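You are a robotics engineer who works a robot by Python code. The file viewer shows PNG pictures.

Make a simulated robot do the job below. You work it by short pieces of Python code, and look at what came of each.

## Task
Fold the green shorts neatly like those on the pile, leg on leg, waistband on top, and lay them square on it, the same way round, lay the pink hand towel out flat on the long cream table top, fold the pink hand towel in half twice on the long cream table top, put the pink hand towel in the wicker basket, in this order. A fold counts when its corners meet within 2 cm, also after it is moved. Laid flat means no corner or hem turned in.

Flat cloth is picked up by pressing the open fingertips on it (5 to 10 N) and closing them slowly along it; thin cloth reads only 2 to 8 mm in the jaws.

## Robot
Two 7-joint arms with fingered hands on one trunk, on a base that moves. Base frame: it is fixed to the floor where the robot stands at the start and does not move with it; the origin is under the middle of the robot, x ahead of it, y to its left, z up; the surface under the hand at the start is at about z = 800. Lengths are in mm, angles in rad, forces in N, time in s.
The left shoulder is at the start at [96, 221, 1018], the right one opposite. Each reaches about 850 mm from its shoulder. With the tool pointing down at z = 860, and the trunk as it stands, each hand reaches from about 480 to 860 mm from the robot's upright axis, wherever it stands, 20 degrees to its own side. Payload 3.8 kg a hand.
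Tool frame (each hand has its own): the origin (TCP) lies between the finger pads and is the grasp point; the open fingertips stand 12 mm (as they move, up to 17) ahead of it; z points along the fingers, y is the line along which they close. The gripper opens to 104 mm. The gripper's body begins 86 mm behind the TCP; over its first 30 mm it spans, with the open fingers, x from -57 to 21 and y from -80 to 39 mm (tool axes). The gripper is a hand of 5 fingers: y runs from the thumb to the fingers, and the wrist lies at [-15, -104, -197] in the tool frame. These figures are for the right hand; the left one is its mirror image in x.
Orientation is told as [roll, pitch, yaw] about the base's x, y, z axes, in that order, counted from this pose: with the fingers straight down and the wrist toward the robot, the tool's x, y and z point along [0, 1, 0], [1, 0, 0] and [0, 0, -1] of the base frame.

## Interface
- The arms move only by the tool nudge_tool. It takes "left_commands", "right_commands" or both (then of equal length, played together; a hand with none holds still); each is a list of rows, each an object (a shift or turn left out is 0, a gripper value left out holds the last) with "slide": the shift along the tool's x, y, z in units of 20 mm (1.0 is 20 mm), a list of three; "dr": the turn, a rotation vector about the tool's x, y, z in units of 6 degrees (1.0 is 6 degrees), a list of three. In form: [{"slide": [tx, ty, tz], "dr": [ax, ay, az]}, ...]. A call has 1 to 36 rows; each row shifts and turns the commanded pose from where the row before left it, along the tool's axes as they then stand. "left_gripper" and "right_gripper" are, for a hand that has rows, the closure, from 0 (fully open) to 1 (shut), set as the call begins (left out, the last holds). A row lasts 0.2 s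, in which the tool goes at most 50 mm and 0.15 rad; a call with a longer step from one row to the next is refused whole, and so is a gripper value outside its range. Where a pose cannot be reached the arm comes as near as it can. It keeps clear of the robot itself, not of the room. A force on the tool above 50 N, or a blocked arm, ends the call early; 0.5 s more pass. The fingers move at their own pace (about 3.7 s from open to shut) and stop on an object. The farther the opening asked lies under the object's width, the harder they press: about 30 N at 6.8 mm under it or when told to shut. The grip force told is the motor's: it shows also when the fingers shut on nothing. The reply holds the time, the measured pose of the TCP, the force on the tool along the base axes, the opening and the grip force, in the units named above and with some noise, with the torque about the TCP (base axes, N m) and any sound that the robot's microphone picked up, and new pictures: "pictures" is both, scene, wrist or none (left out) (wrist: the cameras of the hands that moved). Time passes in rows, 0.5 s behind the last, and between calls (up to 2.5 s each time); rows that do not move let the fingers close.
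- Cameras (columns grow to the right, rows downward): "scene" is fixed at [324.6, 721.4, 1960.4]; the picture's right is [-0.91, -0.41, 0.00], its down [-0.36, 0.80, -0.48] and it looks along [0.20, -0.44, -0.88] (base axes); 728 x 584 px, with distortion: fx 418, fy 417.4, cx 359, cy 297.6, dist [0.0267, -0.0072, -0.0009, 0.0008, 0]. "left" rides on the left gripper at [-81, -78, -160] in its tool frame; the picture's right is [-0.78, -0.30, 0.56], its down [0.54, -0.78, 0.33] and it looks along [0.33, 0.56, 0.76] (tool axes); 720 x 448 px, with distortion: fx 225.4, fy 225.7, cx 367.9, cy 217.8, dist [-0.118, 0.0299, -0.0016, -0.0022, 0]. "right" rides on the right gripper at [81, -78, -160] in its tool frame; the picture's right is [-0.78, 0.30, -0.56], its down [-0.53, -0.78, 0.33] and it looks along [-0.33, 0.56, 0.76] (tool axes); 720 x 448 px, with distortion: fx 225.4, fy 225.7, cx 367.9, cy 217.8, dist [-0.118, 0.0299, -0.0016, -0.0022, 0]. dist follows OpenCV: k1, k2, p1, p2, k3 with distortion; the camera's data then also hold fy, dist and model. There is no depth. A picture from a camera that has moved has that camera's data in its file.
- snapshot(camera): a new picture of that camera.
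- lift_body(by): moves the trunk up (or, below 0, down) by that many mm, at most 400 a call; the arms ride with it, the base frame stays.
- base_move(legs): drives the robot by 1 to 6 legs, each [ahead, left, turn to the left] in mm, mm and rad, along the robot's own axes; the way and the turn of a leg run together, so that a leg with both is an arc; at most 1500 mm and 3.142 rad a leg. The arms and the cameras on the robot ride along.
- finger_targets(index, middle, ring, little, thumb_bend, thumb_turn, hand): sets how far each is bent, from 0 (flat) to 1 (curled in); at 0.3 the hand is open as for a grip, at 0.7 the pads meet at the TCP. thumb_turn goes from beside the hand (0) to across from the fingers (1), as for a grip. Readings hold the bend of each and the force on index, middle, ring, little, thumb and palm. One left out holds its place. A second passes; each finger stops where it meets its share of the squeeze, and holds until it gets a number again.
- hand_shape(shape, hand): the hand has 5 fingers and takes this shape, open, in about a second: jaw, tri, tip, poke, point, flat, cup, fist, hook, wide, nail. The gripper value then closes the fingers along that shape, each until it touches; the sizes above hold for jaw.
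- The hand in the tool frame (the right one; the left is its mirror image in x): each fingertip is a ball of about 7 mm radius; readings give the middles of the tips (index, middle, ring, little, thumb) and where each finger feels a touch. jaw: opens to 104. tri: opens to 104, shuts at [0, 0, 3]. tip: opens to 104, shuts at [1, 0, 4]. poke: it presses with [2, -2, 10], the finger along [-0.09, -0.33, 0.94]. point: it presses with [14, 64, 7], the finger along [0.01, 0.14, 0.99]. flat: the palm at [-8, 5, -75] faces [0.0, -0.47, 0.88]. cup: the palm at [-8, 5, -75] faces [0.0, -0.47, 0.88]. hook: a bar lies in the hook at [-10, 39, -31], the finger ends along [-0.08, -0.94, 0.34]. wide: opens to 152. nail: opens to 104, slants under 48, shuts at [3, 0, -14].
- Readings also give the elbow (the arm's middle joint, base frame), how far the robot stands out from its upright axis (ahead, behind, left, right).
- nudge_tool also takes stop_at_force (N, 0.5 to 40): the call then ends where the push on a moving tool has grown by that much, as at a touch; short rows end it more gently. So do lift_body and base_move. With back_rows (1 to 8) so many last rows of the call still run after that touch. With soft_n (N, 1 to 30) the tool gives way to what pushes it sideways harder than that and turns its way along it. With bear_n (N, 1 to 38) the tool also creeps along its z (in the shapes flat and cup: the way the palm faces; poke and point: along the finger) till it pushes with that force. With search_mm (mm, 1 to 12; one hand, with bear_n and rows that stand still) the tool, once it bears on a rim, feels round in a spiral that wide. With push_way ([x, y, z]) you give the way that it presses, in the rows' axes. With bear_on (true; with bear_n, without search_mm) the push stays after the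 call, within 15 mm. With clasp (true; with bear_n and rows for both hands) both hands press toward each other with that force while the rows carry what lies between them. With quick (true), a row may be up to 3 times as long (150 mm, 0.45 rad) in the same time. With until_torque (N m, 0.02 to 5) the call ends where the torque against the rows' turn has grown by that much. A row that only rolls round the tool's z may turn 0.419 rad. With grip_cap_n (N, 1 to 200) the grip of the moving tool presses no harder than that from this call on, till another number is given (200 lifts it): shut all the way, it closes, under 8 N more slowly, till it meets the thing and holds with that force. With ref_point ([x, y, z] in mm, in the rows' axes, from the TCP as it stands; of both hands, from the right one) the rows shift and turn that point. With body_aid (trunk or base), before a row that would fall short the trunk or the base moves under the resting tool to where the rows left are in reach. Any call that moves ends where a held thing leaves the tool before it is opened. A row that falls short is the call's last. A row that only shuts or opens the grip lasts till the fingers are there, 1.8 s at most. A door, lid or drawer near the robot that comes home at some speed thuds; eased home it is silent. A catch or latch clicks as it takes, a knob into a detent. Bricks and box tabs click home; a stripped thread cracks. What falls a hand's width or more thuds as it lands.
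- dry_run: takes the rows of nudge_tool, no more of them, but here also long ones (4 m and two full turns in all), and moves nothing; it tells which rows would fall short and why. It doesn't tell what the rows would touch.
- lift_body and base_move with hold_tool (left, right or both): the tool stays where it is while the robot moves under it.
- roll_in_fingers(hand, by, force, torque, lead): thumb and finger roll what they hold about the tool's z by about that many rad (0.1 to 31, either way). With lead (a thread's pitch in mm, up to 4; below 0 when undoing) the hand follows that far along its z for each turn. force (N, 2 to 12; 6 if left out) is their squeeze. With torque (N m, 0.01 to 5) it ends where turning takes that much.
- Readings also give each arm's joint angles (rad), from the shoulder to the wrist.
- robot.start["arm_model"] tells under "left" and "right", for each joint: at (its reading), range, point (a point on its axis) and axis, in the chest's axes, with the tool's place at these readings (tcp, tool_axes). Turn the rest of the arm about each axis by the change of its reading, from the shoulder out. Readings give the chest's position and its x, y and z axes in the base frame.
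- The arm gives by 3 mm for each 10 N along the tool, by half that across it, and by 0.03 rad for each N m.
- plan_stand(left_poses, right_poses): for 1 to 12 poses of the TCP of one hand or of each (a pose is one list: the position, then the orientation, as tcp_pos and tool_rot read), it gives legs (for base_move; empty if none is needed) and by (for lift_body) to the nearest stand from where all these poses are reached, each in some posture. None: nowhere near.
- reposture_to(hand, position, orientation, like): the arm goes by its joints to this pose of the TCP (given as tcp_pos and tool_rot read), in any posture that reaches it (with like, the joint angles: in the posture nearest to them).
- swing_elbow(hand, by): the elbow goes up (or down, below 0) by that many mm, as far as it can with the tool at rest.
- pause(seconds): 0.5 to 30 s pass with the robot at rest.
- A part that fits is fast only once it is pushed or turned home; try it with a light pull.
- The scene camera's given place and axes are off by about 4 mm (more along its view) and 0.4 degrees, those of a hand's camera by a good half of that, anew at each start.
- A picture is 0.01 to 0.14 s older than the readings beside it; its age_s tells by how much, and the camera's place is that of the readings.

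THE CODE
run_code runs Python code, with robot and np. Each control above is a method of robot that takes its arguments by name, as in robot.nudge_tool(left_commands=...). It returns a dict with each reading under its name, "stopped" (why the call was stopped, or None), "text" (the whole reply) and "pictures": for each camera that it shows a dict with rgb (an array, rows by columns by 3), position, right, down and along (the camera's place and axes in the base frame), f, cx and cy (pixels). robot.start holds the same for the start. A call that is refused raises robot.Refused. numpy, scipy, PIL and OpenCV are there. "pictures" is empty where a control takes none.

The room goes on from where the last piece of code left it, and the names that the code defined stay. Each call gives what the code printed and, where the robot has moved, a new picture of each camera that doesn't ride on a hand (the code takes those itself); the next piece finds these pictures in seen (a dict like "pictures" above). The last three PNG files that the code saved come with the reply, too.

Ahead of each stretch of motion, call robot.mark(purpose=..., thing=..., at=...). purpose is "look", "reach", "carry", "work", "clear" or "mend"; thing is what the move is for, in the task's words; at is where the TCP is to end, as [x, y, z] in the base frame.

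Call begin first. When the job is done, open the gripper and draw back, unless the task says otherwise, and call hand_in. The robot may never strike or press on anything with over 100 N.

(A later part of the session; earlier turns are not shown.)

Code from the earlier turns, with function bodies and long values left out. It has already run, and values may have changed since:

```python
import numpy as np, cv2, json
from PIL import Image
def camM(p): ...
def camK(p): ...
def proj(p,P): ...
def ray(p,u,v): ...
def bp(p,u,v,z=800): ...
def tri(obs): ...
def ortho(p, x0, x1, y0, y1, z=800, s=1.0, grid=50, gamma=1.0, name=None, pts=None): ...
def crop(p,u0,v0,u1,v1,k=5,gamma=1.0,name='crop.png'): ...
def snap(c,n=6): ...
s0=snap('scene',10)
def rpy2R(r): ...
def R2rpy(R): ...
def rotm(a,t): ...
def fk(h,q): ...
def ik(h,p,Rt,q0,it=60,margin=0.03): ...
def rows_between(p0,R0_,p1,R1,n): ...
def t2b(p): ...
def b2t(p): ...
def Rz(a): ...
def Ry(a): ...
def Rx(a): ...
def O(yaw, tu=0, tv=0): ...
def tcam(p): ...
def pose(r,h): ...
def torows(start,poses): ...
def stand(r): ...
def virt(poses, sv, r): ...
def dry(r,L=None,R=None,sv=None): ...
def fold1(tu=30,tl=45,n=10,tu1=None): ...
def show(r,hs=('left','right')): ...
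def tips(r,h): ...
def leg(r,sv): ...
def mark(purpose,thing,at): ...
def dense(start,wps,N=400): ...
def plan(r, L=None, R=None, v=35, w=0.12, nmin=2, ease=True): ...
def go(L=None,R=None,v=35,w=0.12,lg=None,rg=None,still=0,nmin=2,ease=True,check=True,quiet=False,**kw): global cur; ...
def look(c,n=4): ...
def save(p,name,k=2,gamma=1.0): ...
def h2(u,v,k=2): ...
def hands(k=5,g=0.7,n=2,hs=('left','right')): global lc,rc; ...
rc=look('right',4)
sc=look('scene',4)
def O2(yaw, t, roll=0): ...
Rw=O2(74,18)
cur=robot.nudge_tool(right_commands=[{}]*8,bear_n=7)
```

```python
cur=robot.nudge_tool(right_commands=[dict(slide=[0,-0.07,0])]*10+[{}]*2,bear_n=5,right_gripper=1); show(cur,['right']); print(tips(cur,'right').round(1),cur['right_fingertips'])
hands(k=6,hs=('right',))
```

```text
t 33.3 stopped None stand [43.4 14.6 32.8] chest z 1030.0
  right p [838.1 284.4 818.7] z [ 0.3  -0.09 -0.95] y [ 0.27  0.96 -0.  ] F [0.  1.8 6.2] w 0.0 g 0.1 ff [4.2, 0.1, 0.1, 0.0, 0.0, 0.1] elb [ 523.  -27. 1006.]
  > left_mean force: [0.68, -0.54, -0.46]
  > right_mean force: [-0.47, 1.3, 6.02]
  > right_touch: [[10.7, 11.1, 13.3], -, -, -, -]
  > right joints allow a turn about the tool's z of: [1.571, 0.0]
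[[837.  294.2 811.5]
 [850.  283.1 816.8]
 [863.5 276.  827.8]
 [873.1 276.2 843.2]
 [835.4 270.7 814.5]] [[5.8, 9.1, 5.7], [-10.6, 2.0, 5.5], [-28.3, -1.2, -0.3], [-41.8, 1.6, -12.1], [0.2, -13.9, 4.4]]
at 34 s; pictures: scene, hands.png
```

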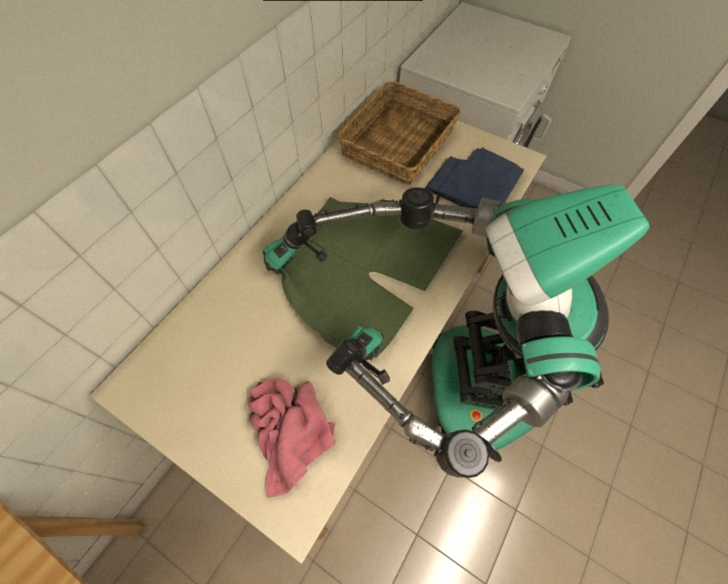

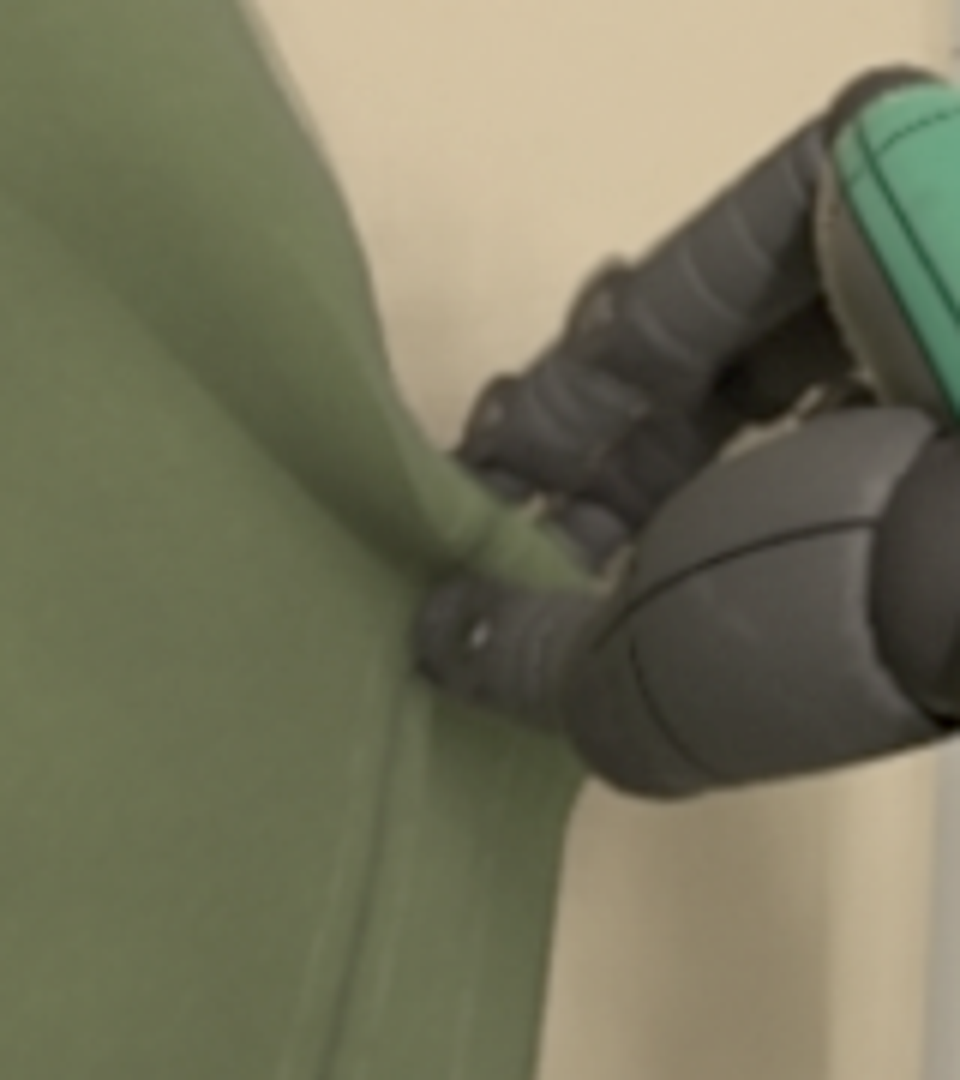

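```python
def arc1(a0,a1,n,tl,tr,yaw1=100):
    Lp=[];Rp=[]
    for a in np.linspace(a0,a1,n):
        f=a/180; a=np.radians(a)
        Lp.append(([420-6*f,122+258*np.cos(a),825+195*np.sin(a)],O(-90,0,-8+(tl+8)*f)))
        Rp.append(([836,122+152*np.cos(a),828+105*np.sin(a)],Rx(-5+(tr+5)*f)@O2(74+(yaw1-74)*f,18)))
    return Lp,Rp
for sv in (None,(43,-80,30),(43,-150,25),(43,-200,20),(43,-250,20),(43,-250,10),(0,-300,15)):
    for tl in (10,30):
        t=dry(cur,*(arc1(20,180,9,tl,30) if sv is None else arc1(100,180,5,tl,30)),sv=sv)
        print(sv,tl,' | '.join(l[:120] for l in t.split('\n')))
```

```text
None 10 left hand would fall short: row 8, 9 (row 8: joint 2 at its end (1 is at the shoulder); short by 21.0 mm and 0.017 rad; 
None 30 left hand would fall short: row 7, 8, 9 (row 7: joint 2 at its end (1 is at the shoulder); short by 19.0 mm and 0.017 ra
(43, -80, 30) 10 every row is in reach
(43, -80, 30) 30 left hand would fall short: row 5 (row 5: joint 2 at its end (1 is at the shoulder); short by 9.0 mm and 0.017 rad; the 
(43, -150, 25) 10 every row is in reach
(43, -150, 25) 30 every row is in reach
(43, -200, 20) 10 right hand would fall short: row 1, 2, 3 (row 1: the arm is stretched; short by 128.0 mm and 0.279 rad; another posture 
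(43, -200, 20) 30 right hand would fall short: row 1, 2, 3 (row 1: the arm is stretched; short by 128.0 mm and 0.279 rad; another posture 
(43, -250, 20) 10 right hand would fall short: row 1, 2, 3, 4, 5 (row 1: the arm is stretched; short by 189.0 mm and 0.349 rad; the last p
(43, -250, 20) 30 right hand would fall short: row 1, 2, 3, 4, 5 (row 1: the arm is stretched; short by 189.0 mm and 0.349 rad; the last p
(43, -250, 10) 10 right hand would fall short: row 1, 2, 3, 4, 5 (row 1: the arm is stretched; short by 282.0 mm and 0.454 rad; the last p
(43, -250, 10) 30 right hand would fall short: row 1, 2, 3, 4, 5 (row 1: the arm is stretched; short by 282.0 mm and 0.454 rad; the last p
(0, -300, 15) 10 right hand would fall short: row 1, 2, 3, 4, 5 (row 1: the arm is stretched; short by 330.0 mm and 0.506 rad; no clear p
(0, -300, 15) 30 right hand would fall short: row 1, 2, 3, 4, 5 (row 1: the arm is stretched; short by 330.0 mm and 0.506 rad; no clear p
at 34 s; pictures: scene
```

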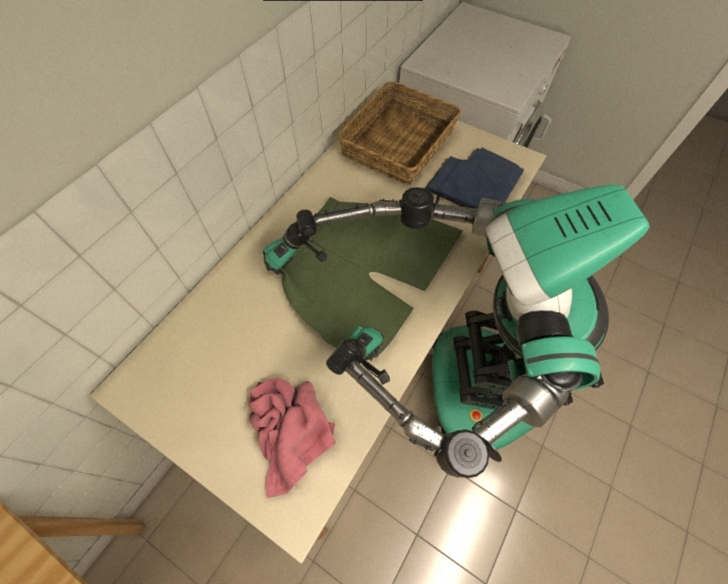

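```python
mark('work','green shorts',[415,-135,830])
go(L=[([420,375,885],O(-90,0,-3)),([420,335,940],O(-90,0,-3)),([420,262,990],O(-90,0,0))],
   R=[([836,272,855],O2(74,18)),([836,245,888],O2(77,18)),([836,204,912],O2(80,18))],v=18,w=0.06)
print(cur['right_fingertips'],cur['left_fingertips'])
hands()
```

```text
t 37.0 stopped None stand [43.4 14.6 32.8] chest z 1029.5
  left p [421.1 262.1 989.8] z [-0.01 -0.   -1.  ] y [ 0. -1.  0.] F [ 0.6  0.1 -0.6] w 0.0 g 30.3 ff [0.1, 0.0, 0.0, 0.0, 0.0, 0.0] elb [ 156.  500. 1078.]
  right p [836.  202.9 907.7] z [ 0.3  -0.06 -0.95] y [ 0.18  0.98 -0.01] F [-0.8  0.7 -0.6] w 0.0 g 13.4 ff [0.0, 0.0, 0.0, 0.0, 0.0, 0.0] elb [ 537. -111. 1033.]
  > left joints allow a turn about the tool's z of: [1.745, -4.189]
  > right joints allow a turn about the tool's z of: [2.269, -0.349]
[[4.8, 5.3, 4.7], [-12.4, 2.9, 6.6], [-28.5, -0.1, -0.7], [-41.8, 1.6, -12.1], [-1.9, -11.4, 4.1]] [[-6.6, 7.9, 5.4], [7.0, 6.2, 5.3], [27.8, 0.5, -0.4], [42.1, 1.8, -12.1], [-1.2, -6.3, 3.5]]
at 39 s; pictures: scene, hands.png
```

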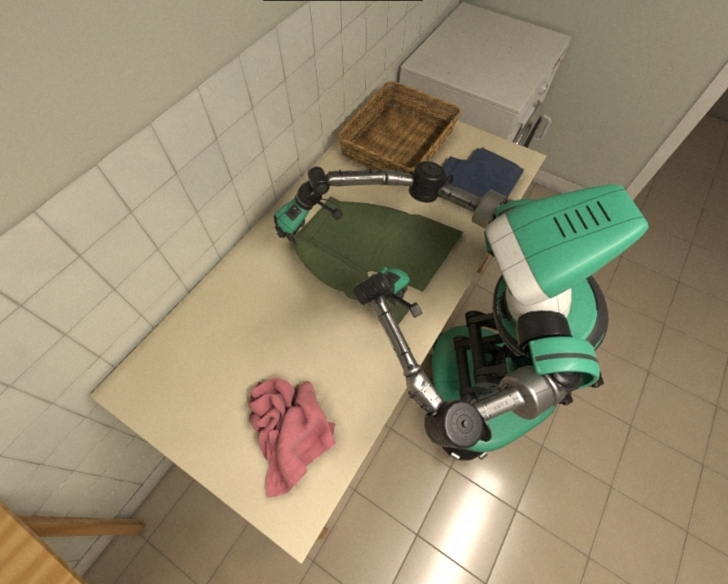

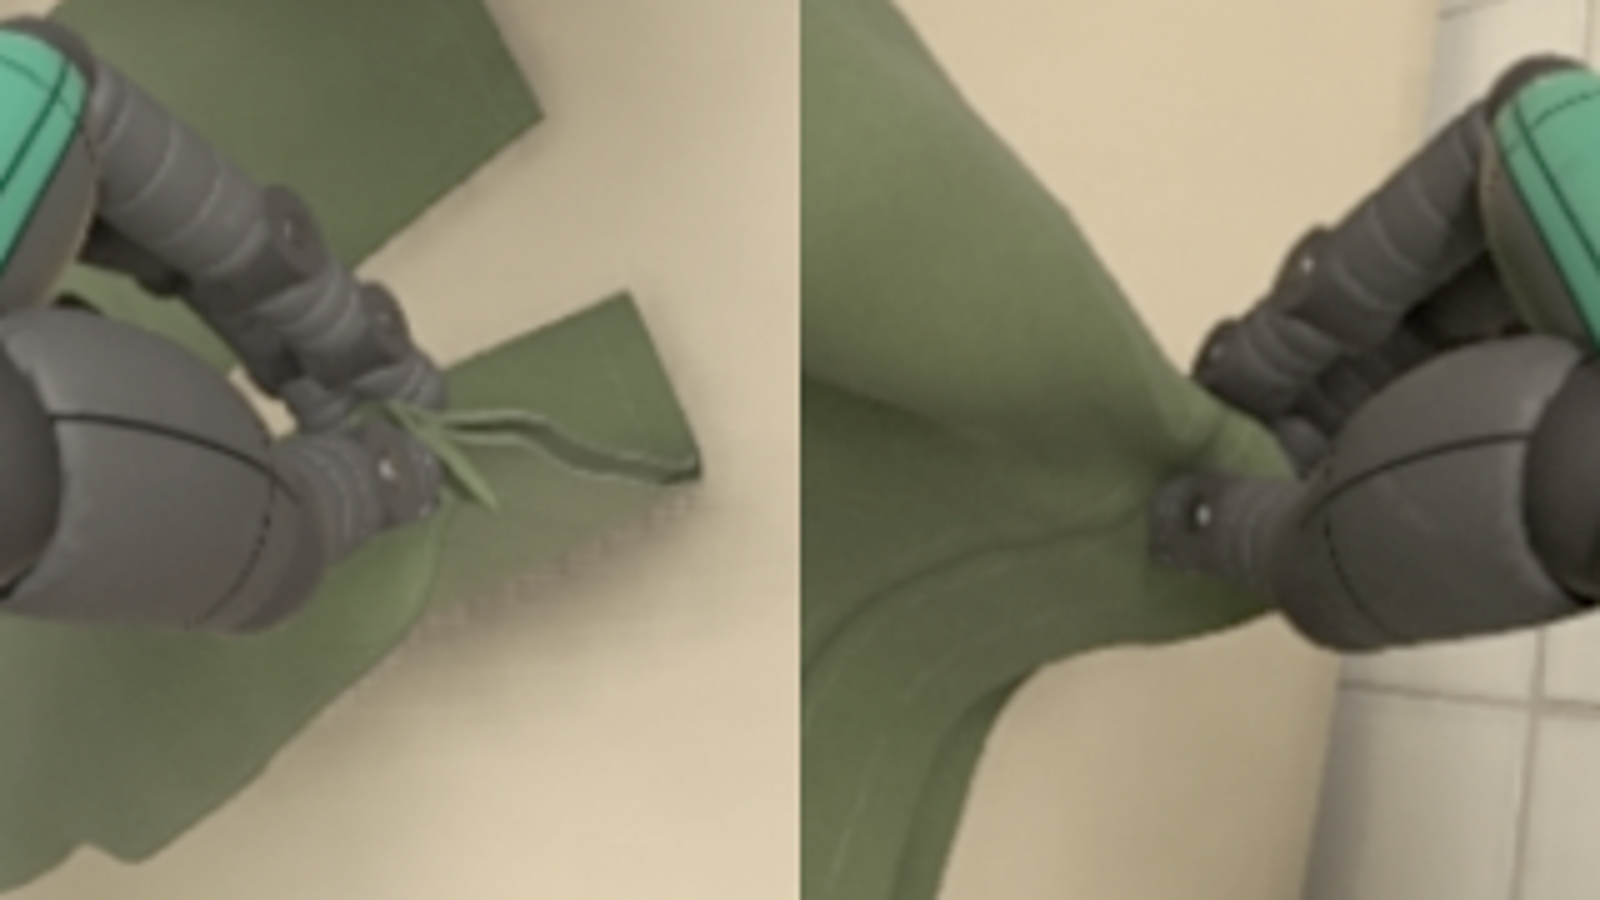

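```python
for sv in ((43,-150,32.8),(43,-135,32.8)):
    t=dry(cur,*arc1(100,180,5,30,30),sv=sv); print(sv,' | '.join(l[:120] for l in t.split('\n')))
sv=(43,-150,32.8)
if 'fall short' not in dry(cur,*arc1(100,180,5,30,30),sv=sv):
    cur=robot.base_move(legs=[leg(cur,sv)]); show(cur)
    lc=look('left',2); rc=look('right',2); save(lc,'l.png',1.5); save(rc,'r.png',1.5)
    sc=look('scene',4); ortho(sc,350,950,-280,520,z=804,s=1.5,gamma=0.8,name='o1.png')
```

```text
(43, -150, 32.8) every row is in reach
(43, -135, 32.8) every row is in reach
t 41.8 stopped None stand [  41.4 -142.7   32.6] chest z 1029.8
  left p [420.1  98.8 990.4] z [-0. -0. -1.] y [ 0. -1. -0.] F [ 0.3 -0.3 -0.3] w 0.0 g 30.0 ff [0.0, 0.1, 0.1, 0.0, 0.0, 0.0] elb [ 156.  337. 1079.]
  right p [834.8  39.5 908.1] z [ 0.3  -0.05 -0.95] y [ 0.18  0.98 -0.  ] F [-1.   0.4 -0.7] w 0.0 g 13.4 ff [0.1, 0.0, 0.0, 0.0, 0.1, 0.1] elb [ 536. -275. 1032.]
at 42 s; pictures: scene, l.png, r.png, o1.png
```

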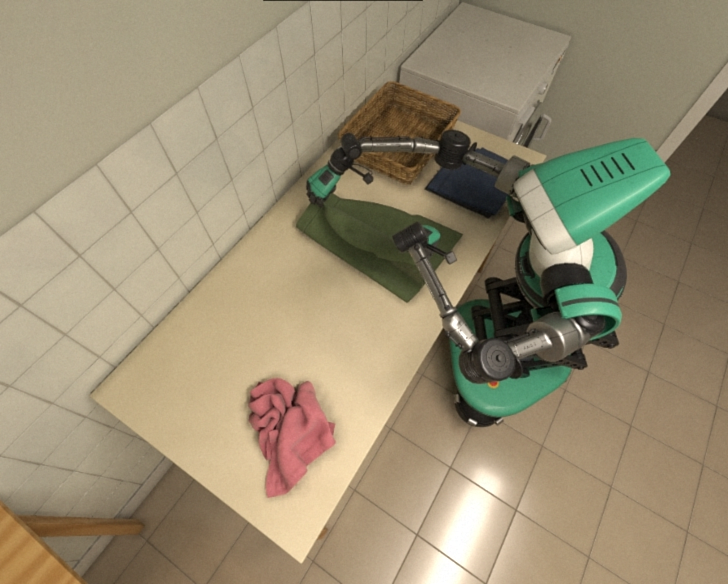

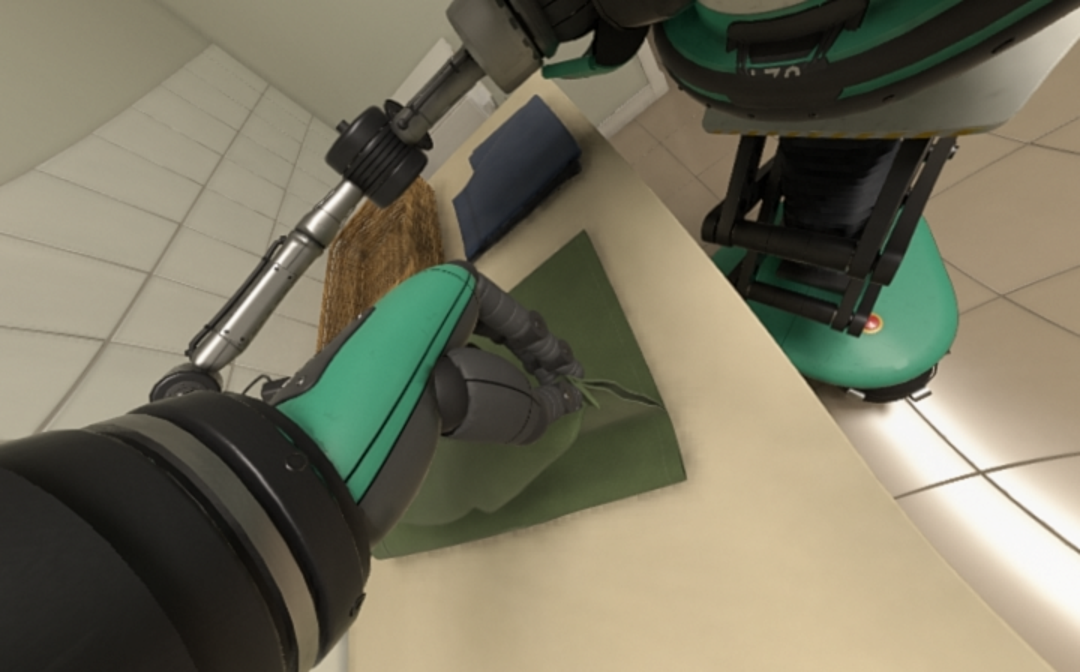

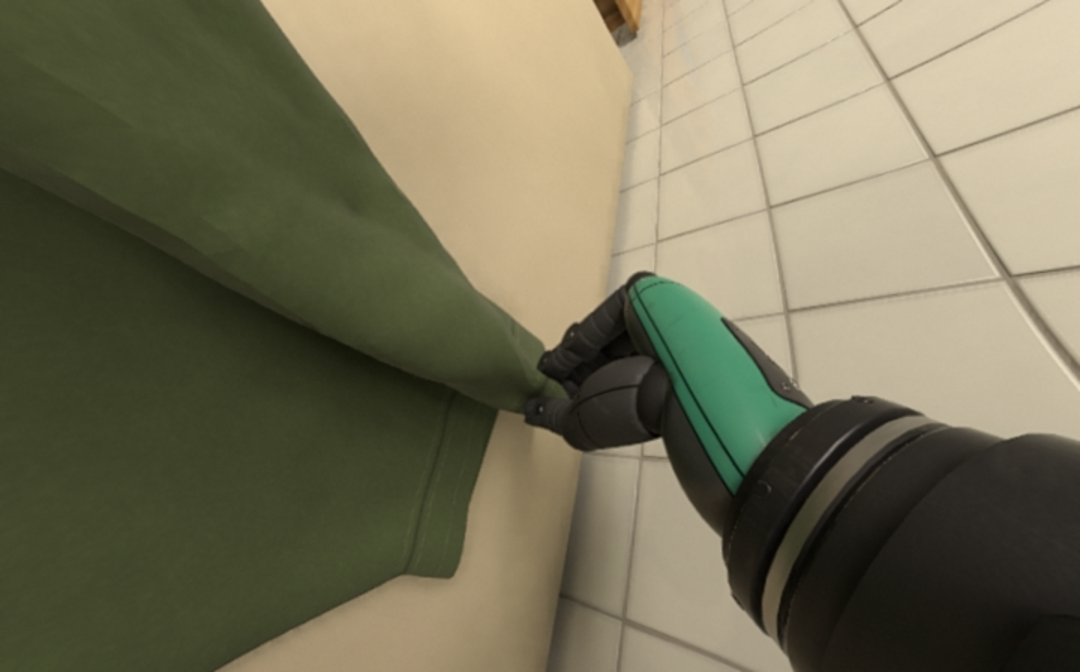

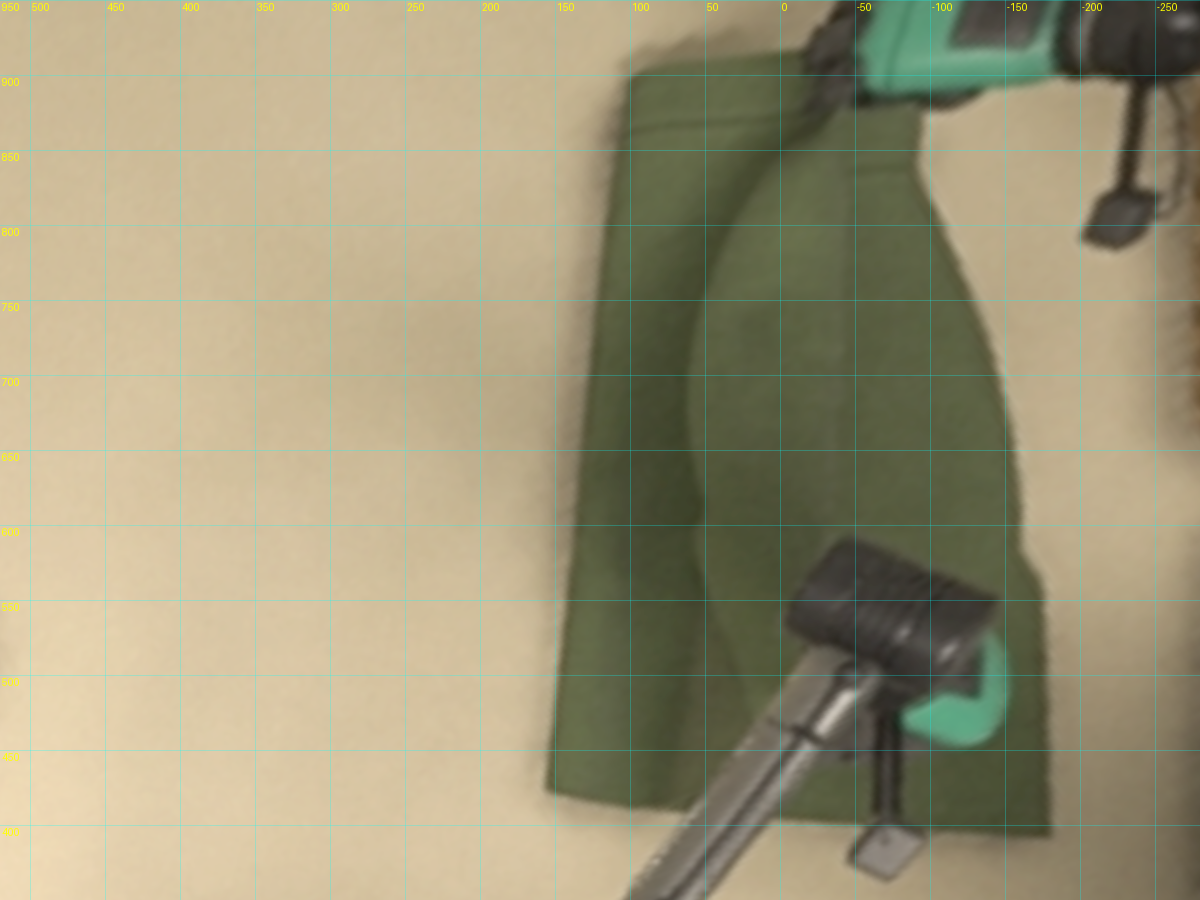

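```python
print('hem',bp(lc,*h2(584,230,1.5),z=805).round(1), bp(lc,*h2(686,481,1.5),z=805).round(1))
for z in (815,822,827): print(z,bp(rc,*h2(452,578,1.5),z=z).round(1),bp(rc,*h2(402,574,1.5),z=z).round(1))
def multi(views,box,z,s=2,g=0.7,grid=20,name='m.png',pts=None):
    ims=[ortho(p,*box,z=z,s=s,grid=grid,gamma=g,pts=pts) for p in views]
    Image.fromarray(np.hstack(ims)).save(name)
multi([sc,rc],(740,940,-150,170),820,s=2.4)
crop(lc,350,220,480,340,k=7,gamma=0.6,name='c1.png')
```

```text
hem [ 388.9 -180.2  805. ] [417.8 160.9 805. ]
815 [878.6 -83.2 815. ] [837.9 -80.5 815. ]
822 [872.7 -81.  822. ] [833.4 -78.4 822. ]
827 [868.6 -79.4 827. ] [830.2 -76.8 827. ]
at 42 s; pictures: m.png, c1.png
```

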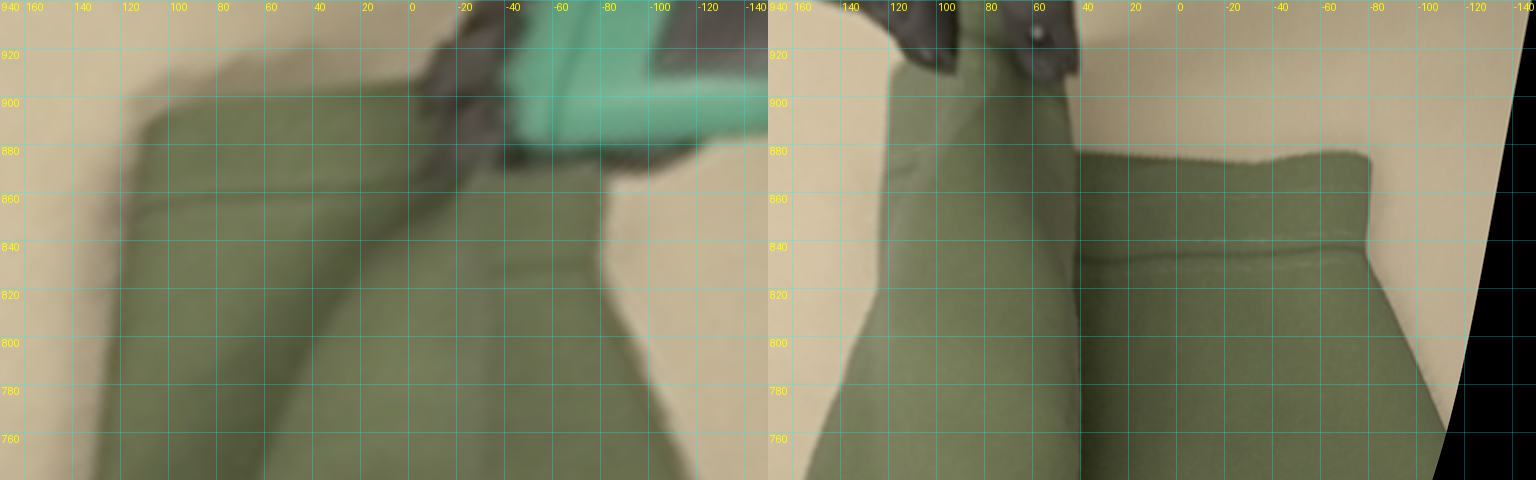

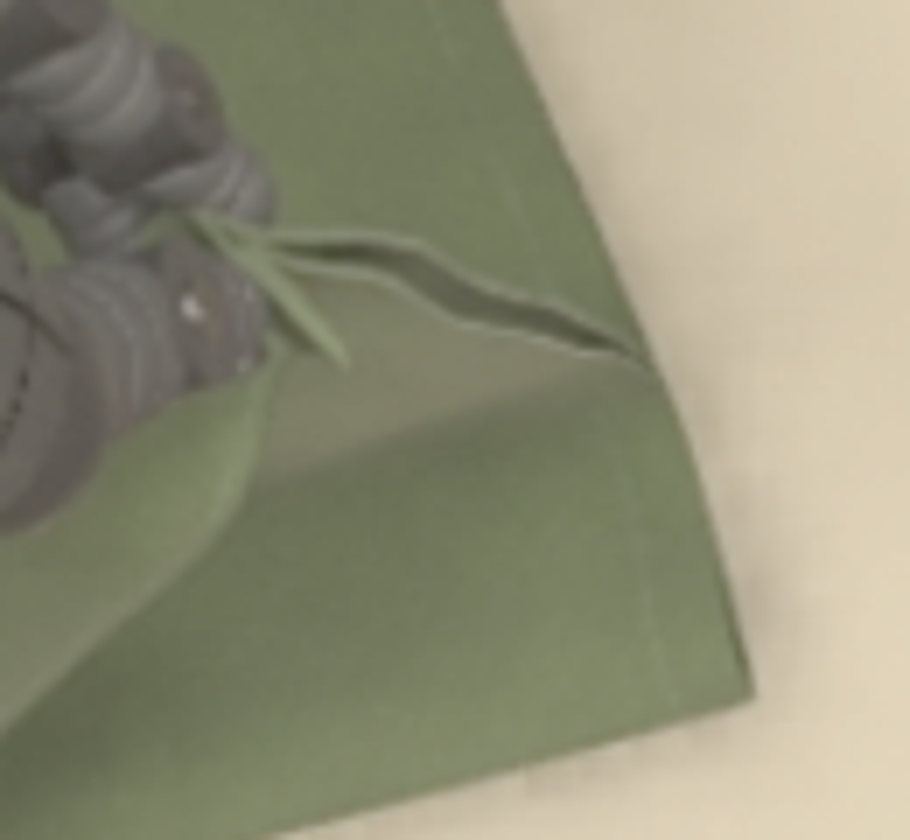

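```python
mark('work','green shorts',[408,-140,835])
go(L=[([415,20,992],O(-90,0,12)),([411,-70,935],O(-90,0,24)),([408,-132,848],O(-90,0,33))],
   R=[([838,10,900],Rx(12)@O2(90,18)),([842,-22,878],Rx(25)@O2(98,18)),([845,-48,848],Rx(36)@O2(104,18))],v=18,w=0.07)
lc=look('left',2); rc=look('right',2); save(lc,'l.png',1.5); save(rc,'r.png',1.5)
sc=look('scene',4); ortho(sc,350,950,-280,250,z=808,s=1.7,gamma=0.7,name='o1.png')
```

```text
t 47.2 stopped None stand [  41.5 -142.7   32.6] chest z 1030.4
  left p [ 407.9 -131.3  848.1] z [ 0.    0.54 -0.84] y [ 0.   -0.84 -0.54] F [ 0.4  0.7 -0.1] w 0.0 g 29.8 ff [0.0, 0.0, 0.1, 0.0, 0.0, 0.0] elb [ 282.  145. 1095.]
  right p [844.3 -46.4 851.3] z [ 0.3   0.62 -0.72] y [-0.25  0.78  0.57] F [-1.3  0.2 -0.3] w 0.0 g 13.4 ff [0.0, 0.0, 0.1, 0.0, 0.0, 0.0] elb [ 513. -357.  938.]
  > left joints allow a turn about the tool's z of: [0.349, -0.873]
  > right joints allow a turn about the tool's z of: [0.873, -0.349]
  > the right wrist leant on something, up to 11 N
at 48 s; pictures: scene, l.png, r.png, o1.png
```

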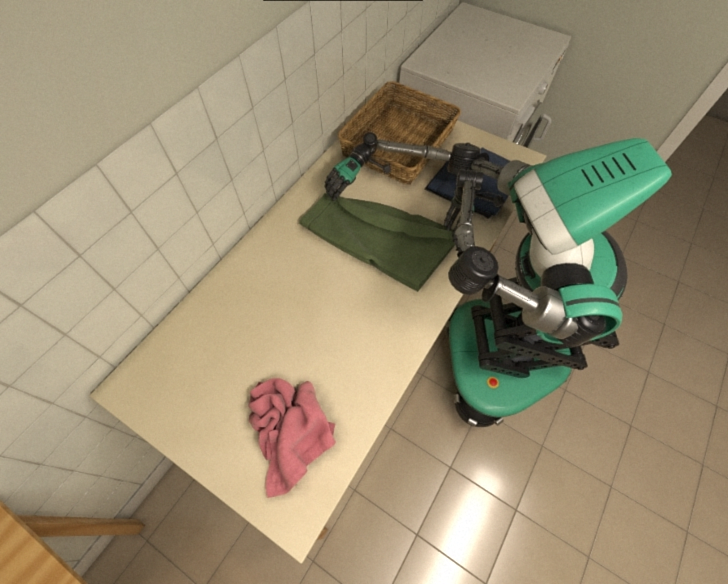

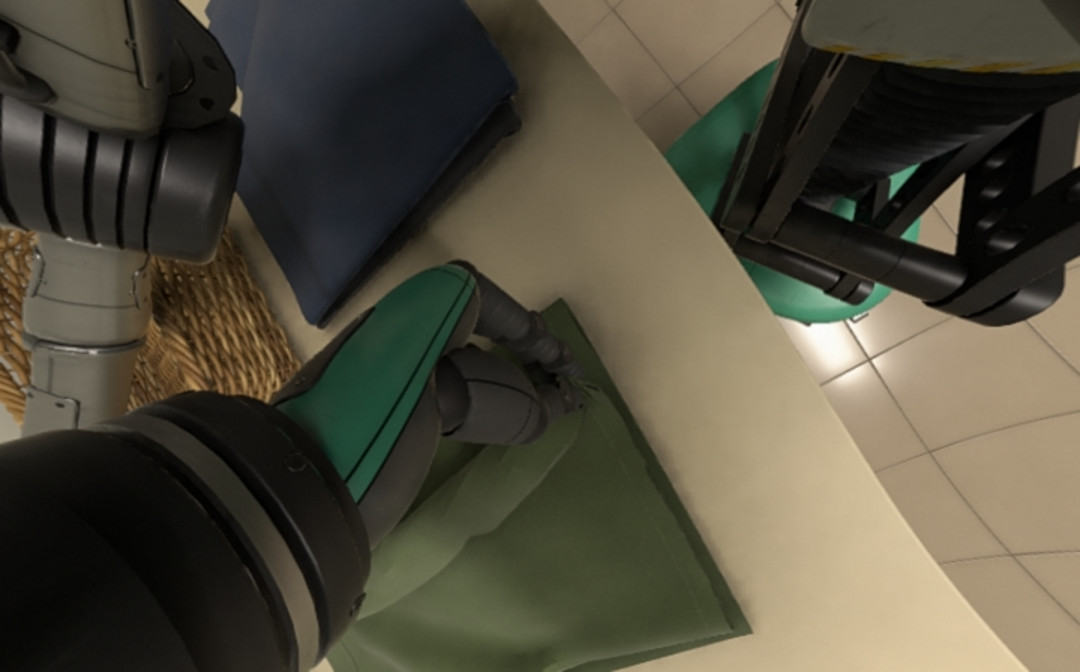

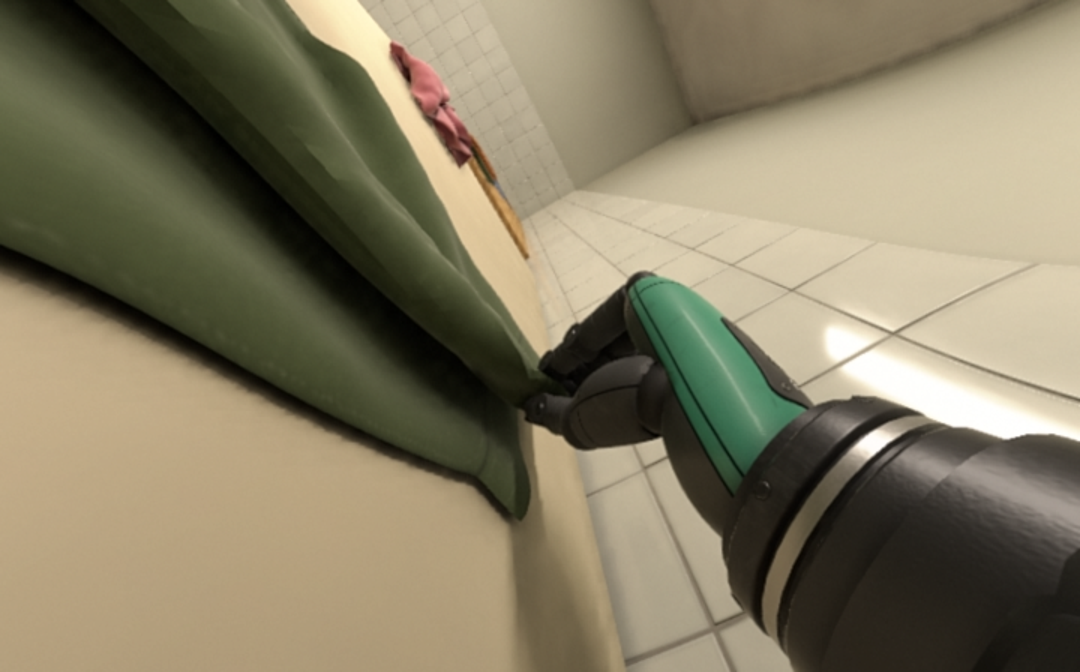

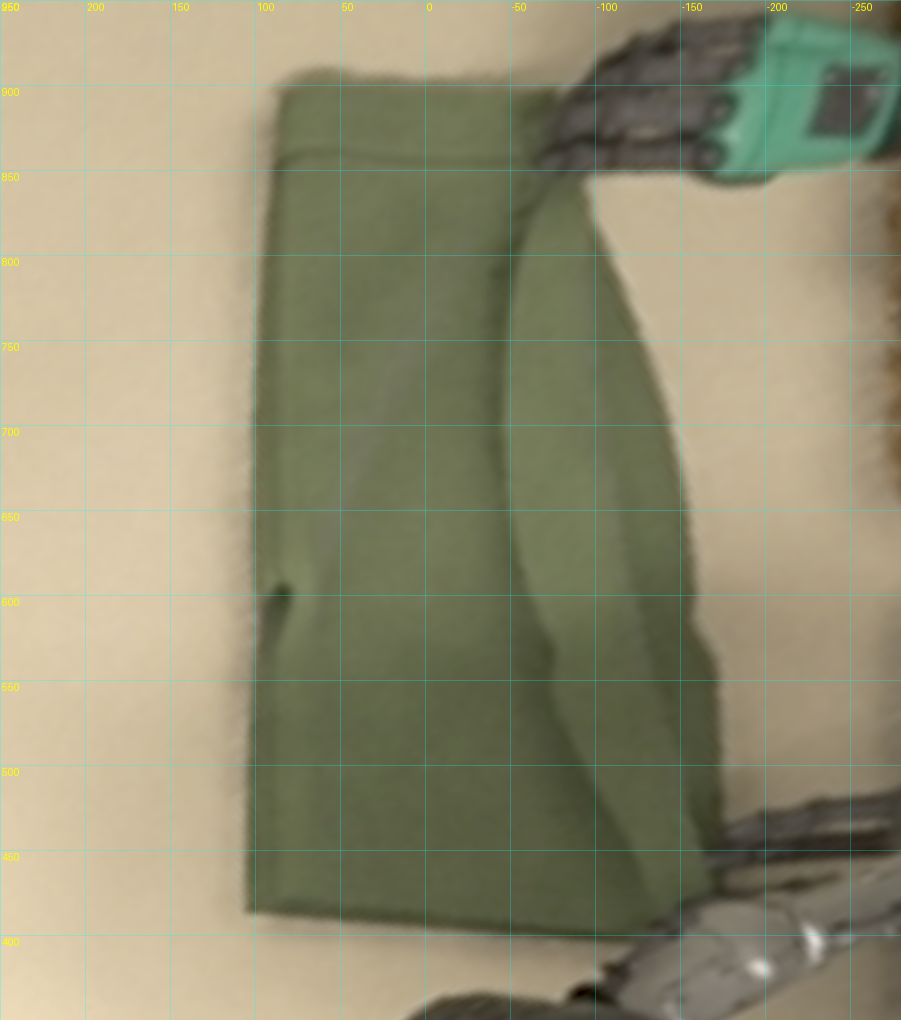

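```python
mark('mend','green shorts',[845,-48,846])
go(R=[([843,-47,846],Rx(18)@O2(102,18))],w=0.07)
lc=look('left',4); rc=look('right',2); sc=look('scene',6)
a=s0['rgb'][70:200,325:480]; b=sc['rgb'][70:200,325:480]
Image.fromarray(np.hstack([a,b])).resize((1550,650),Image.BICUBIC).save('c1.png')
ortho(lc,350,650,-220,150,z=808,s=3.5,grid=20,gamma=0.5,name='o1.png')
save(rc,'r.png',1.5,0.7)
```

```text
t 50.0 stopped None stand [  41.5 -142.7   32.6] chest z 1029.9
  right p [844.6 -48.  842.6] z [ 0.3   0.35 -0.89] y [-0.2   0.93  0.3 ] F [-0.5  0.5 -0.8] w 0.0 g 13.2 ff [0.0, 0.0, 0.0, 0.1, 0.0, 0.0] elb [ 522. -351.  967.]
  > right joints allow a turn about the tool's z of: [0.698, -0.349]
  > the right wrist leant on something, up to 10 N
at 50 s; pictures: scene, c1.png, o1.png, r.png
```

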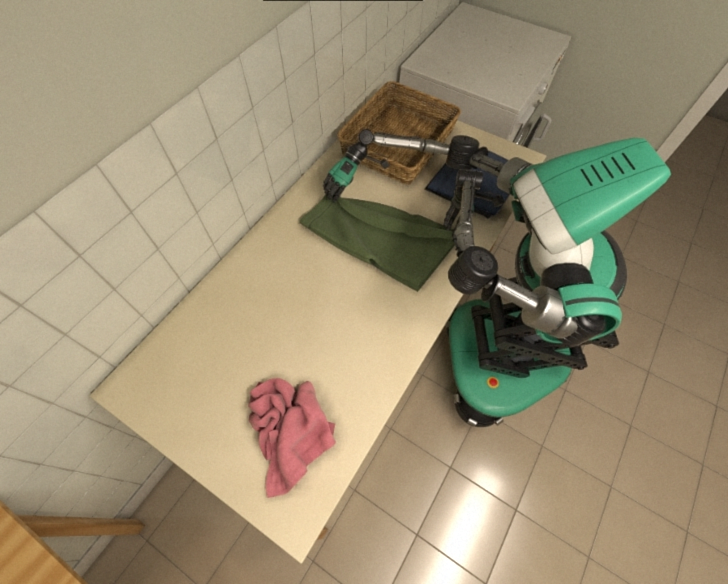

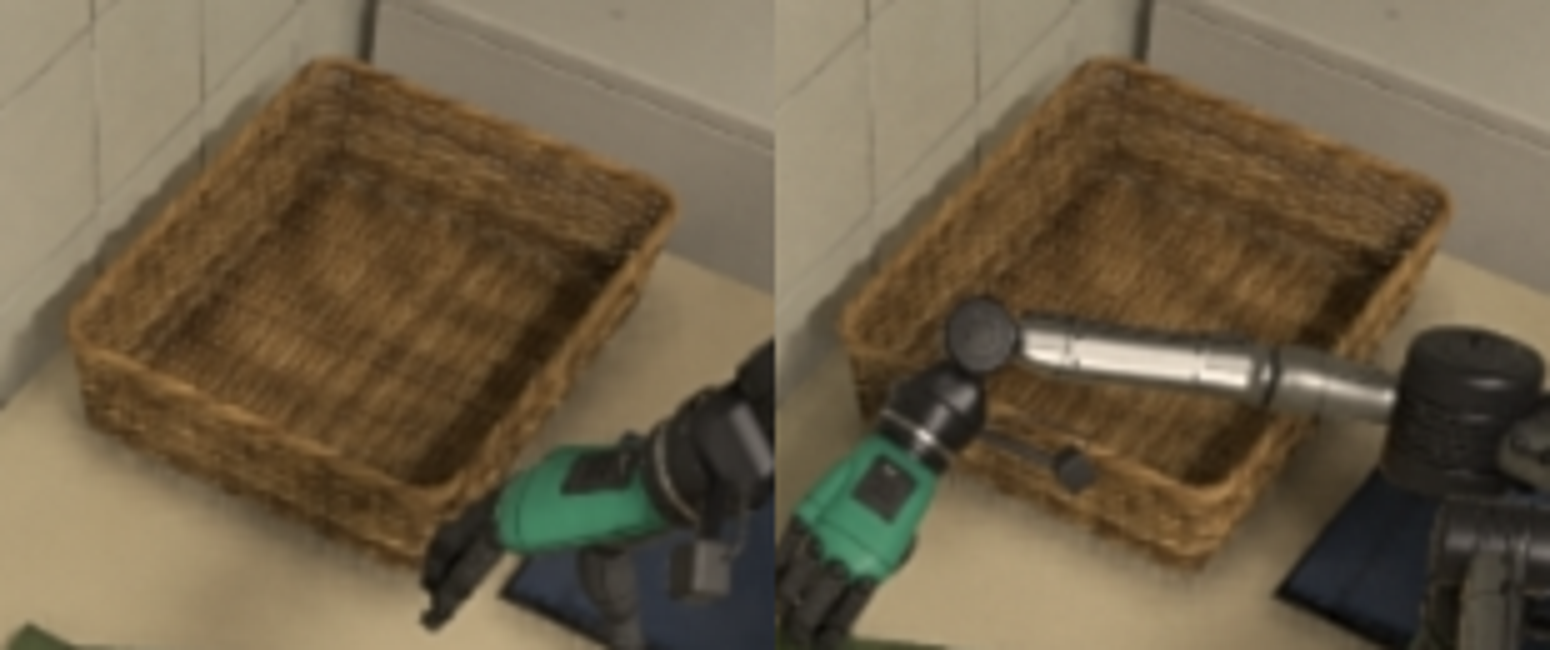

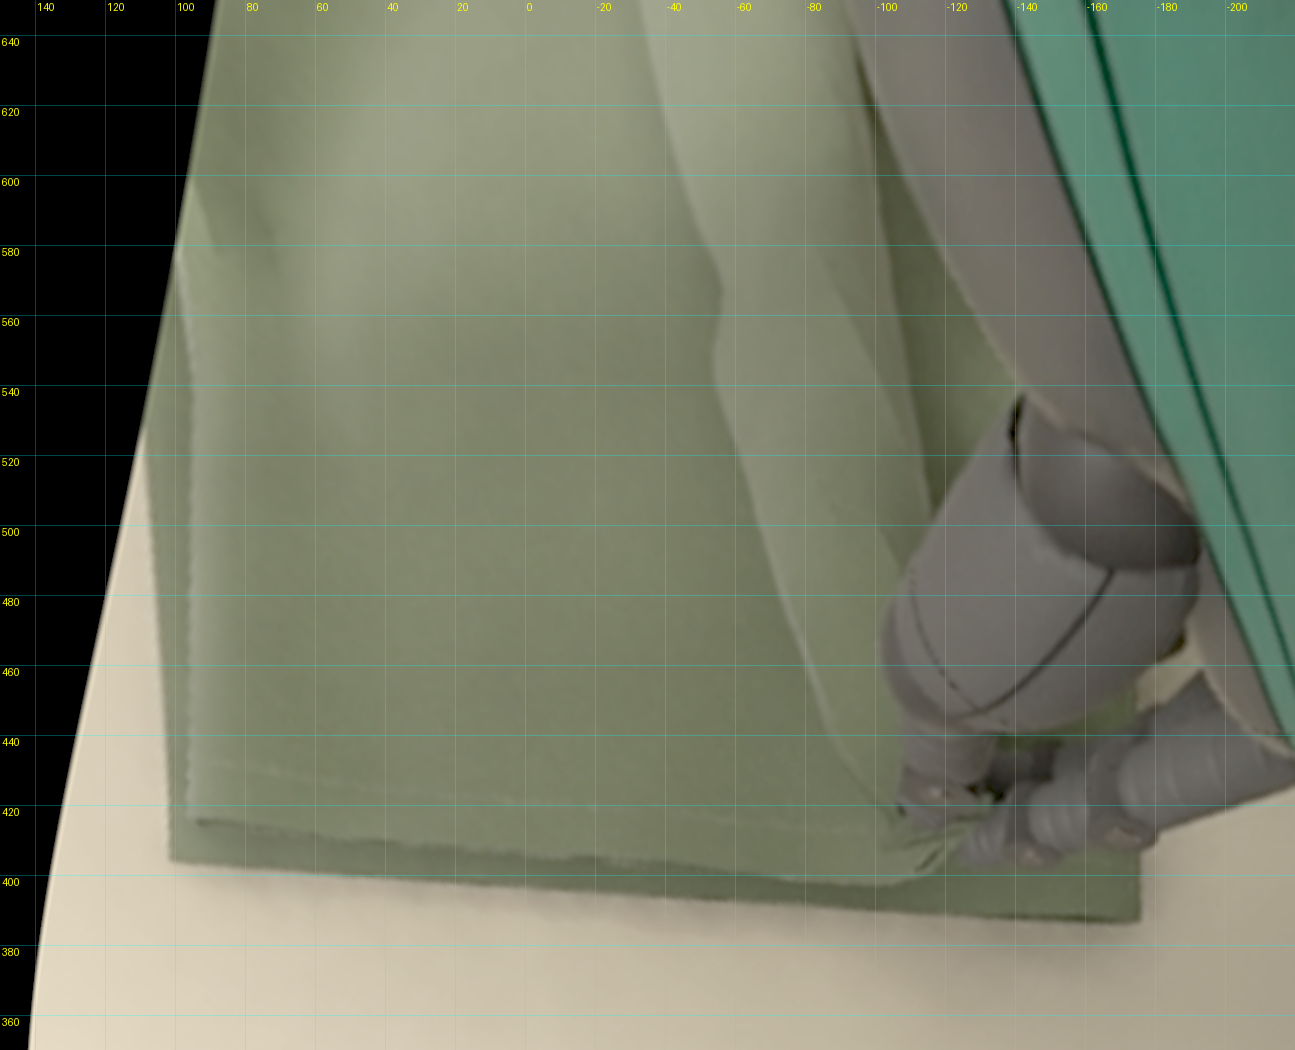

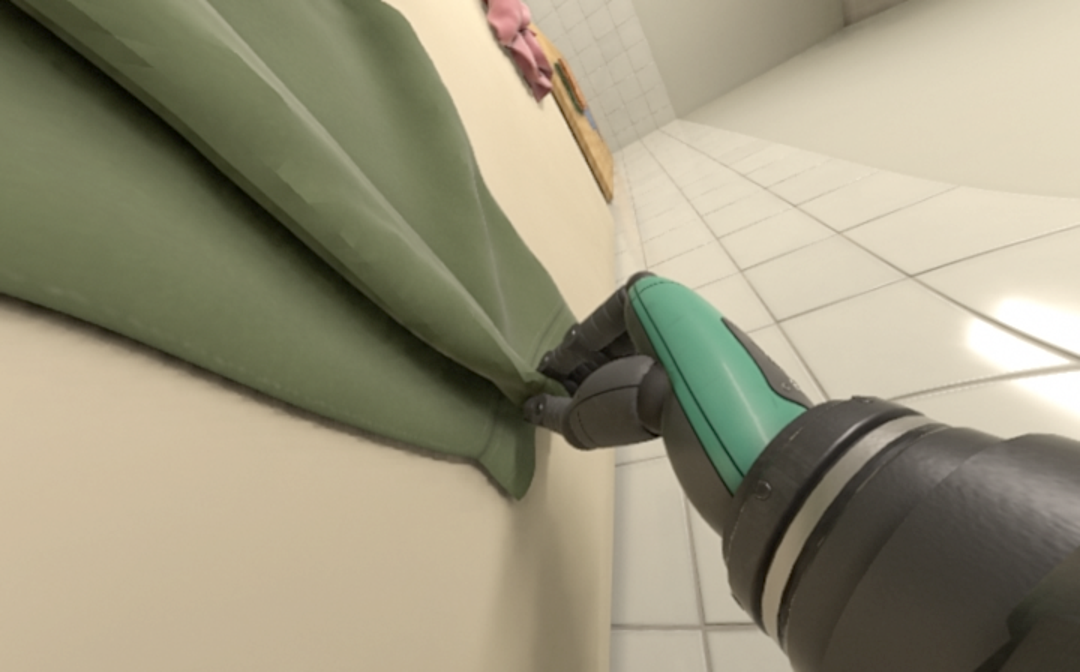

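```python
mark('clear','green shorts',[403,-140,843])
go(L=[([403,-135,842],O(-90,0,33))],v=4,ease=False,quiet=True)
go(L=[([403,-140,843],O(-90,0,30))],nmin=8,lg=0.5,ease=False)
lc=look('left',2); rc=look('right',2); save(lc,'l.png',1.5,0.6); save(rc,'r.png',1.5,0.7)
sc=look('scene',4); ortho(sc,350,950,-280,250,z=808,s=1.7,gamma=0.7,name='o1.png')
```

```text
t 53.6 stopped None stand [  41.5 -142.7   32.6] chest z 1029.9
  left p [ 402.6 -139.3  842.5] z [ 0.    0.5  -0.87] y [ 0.   -0.87 -0.5 ] F [-0.3  0.4  0.3] w 51.9 g 0.1 ff [0.0, 0.1, 0.0, 0.1, 0.0, 0.0] elb [ 282.  153. 1088.]
  > left joints allow a turn about the tool's z of: [0.524, -0.873]
at 54 s; pictures: scene, l.png, r.png, o1.png
```

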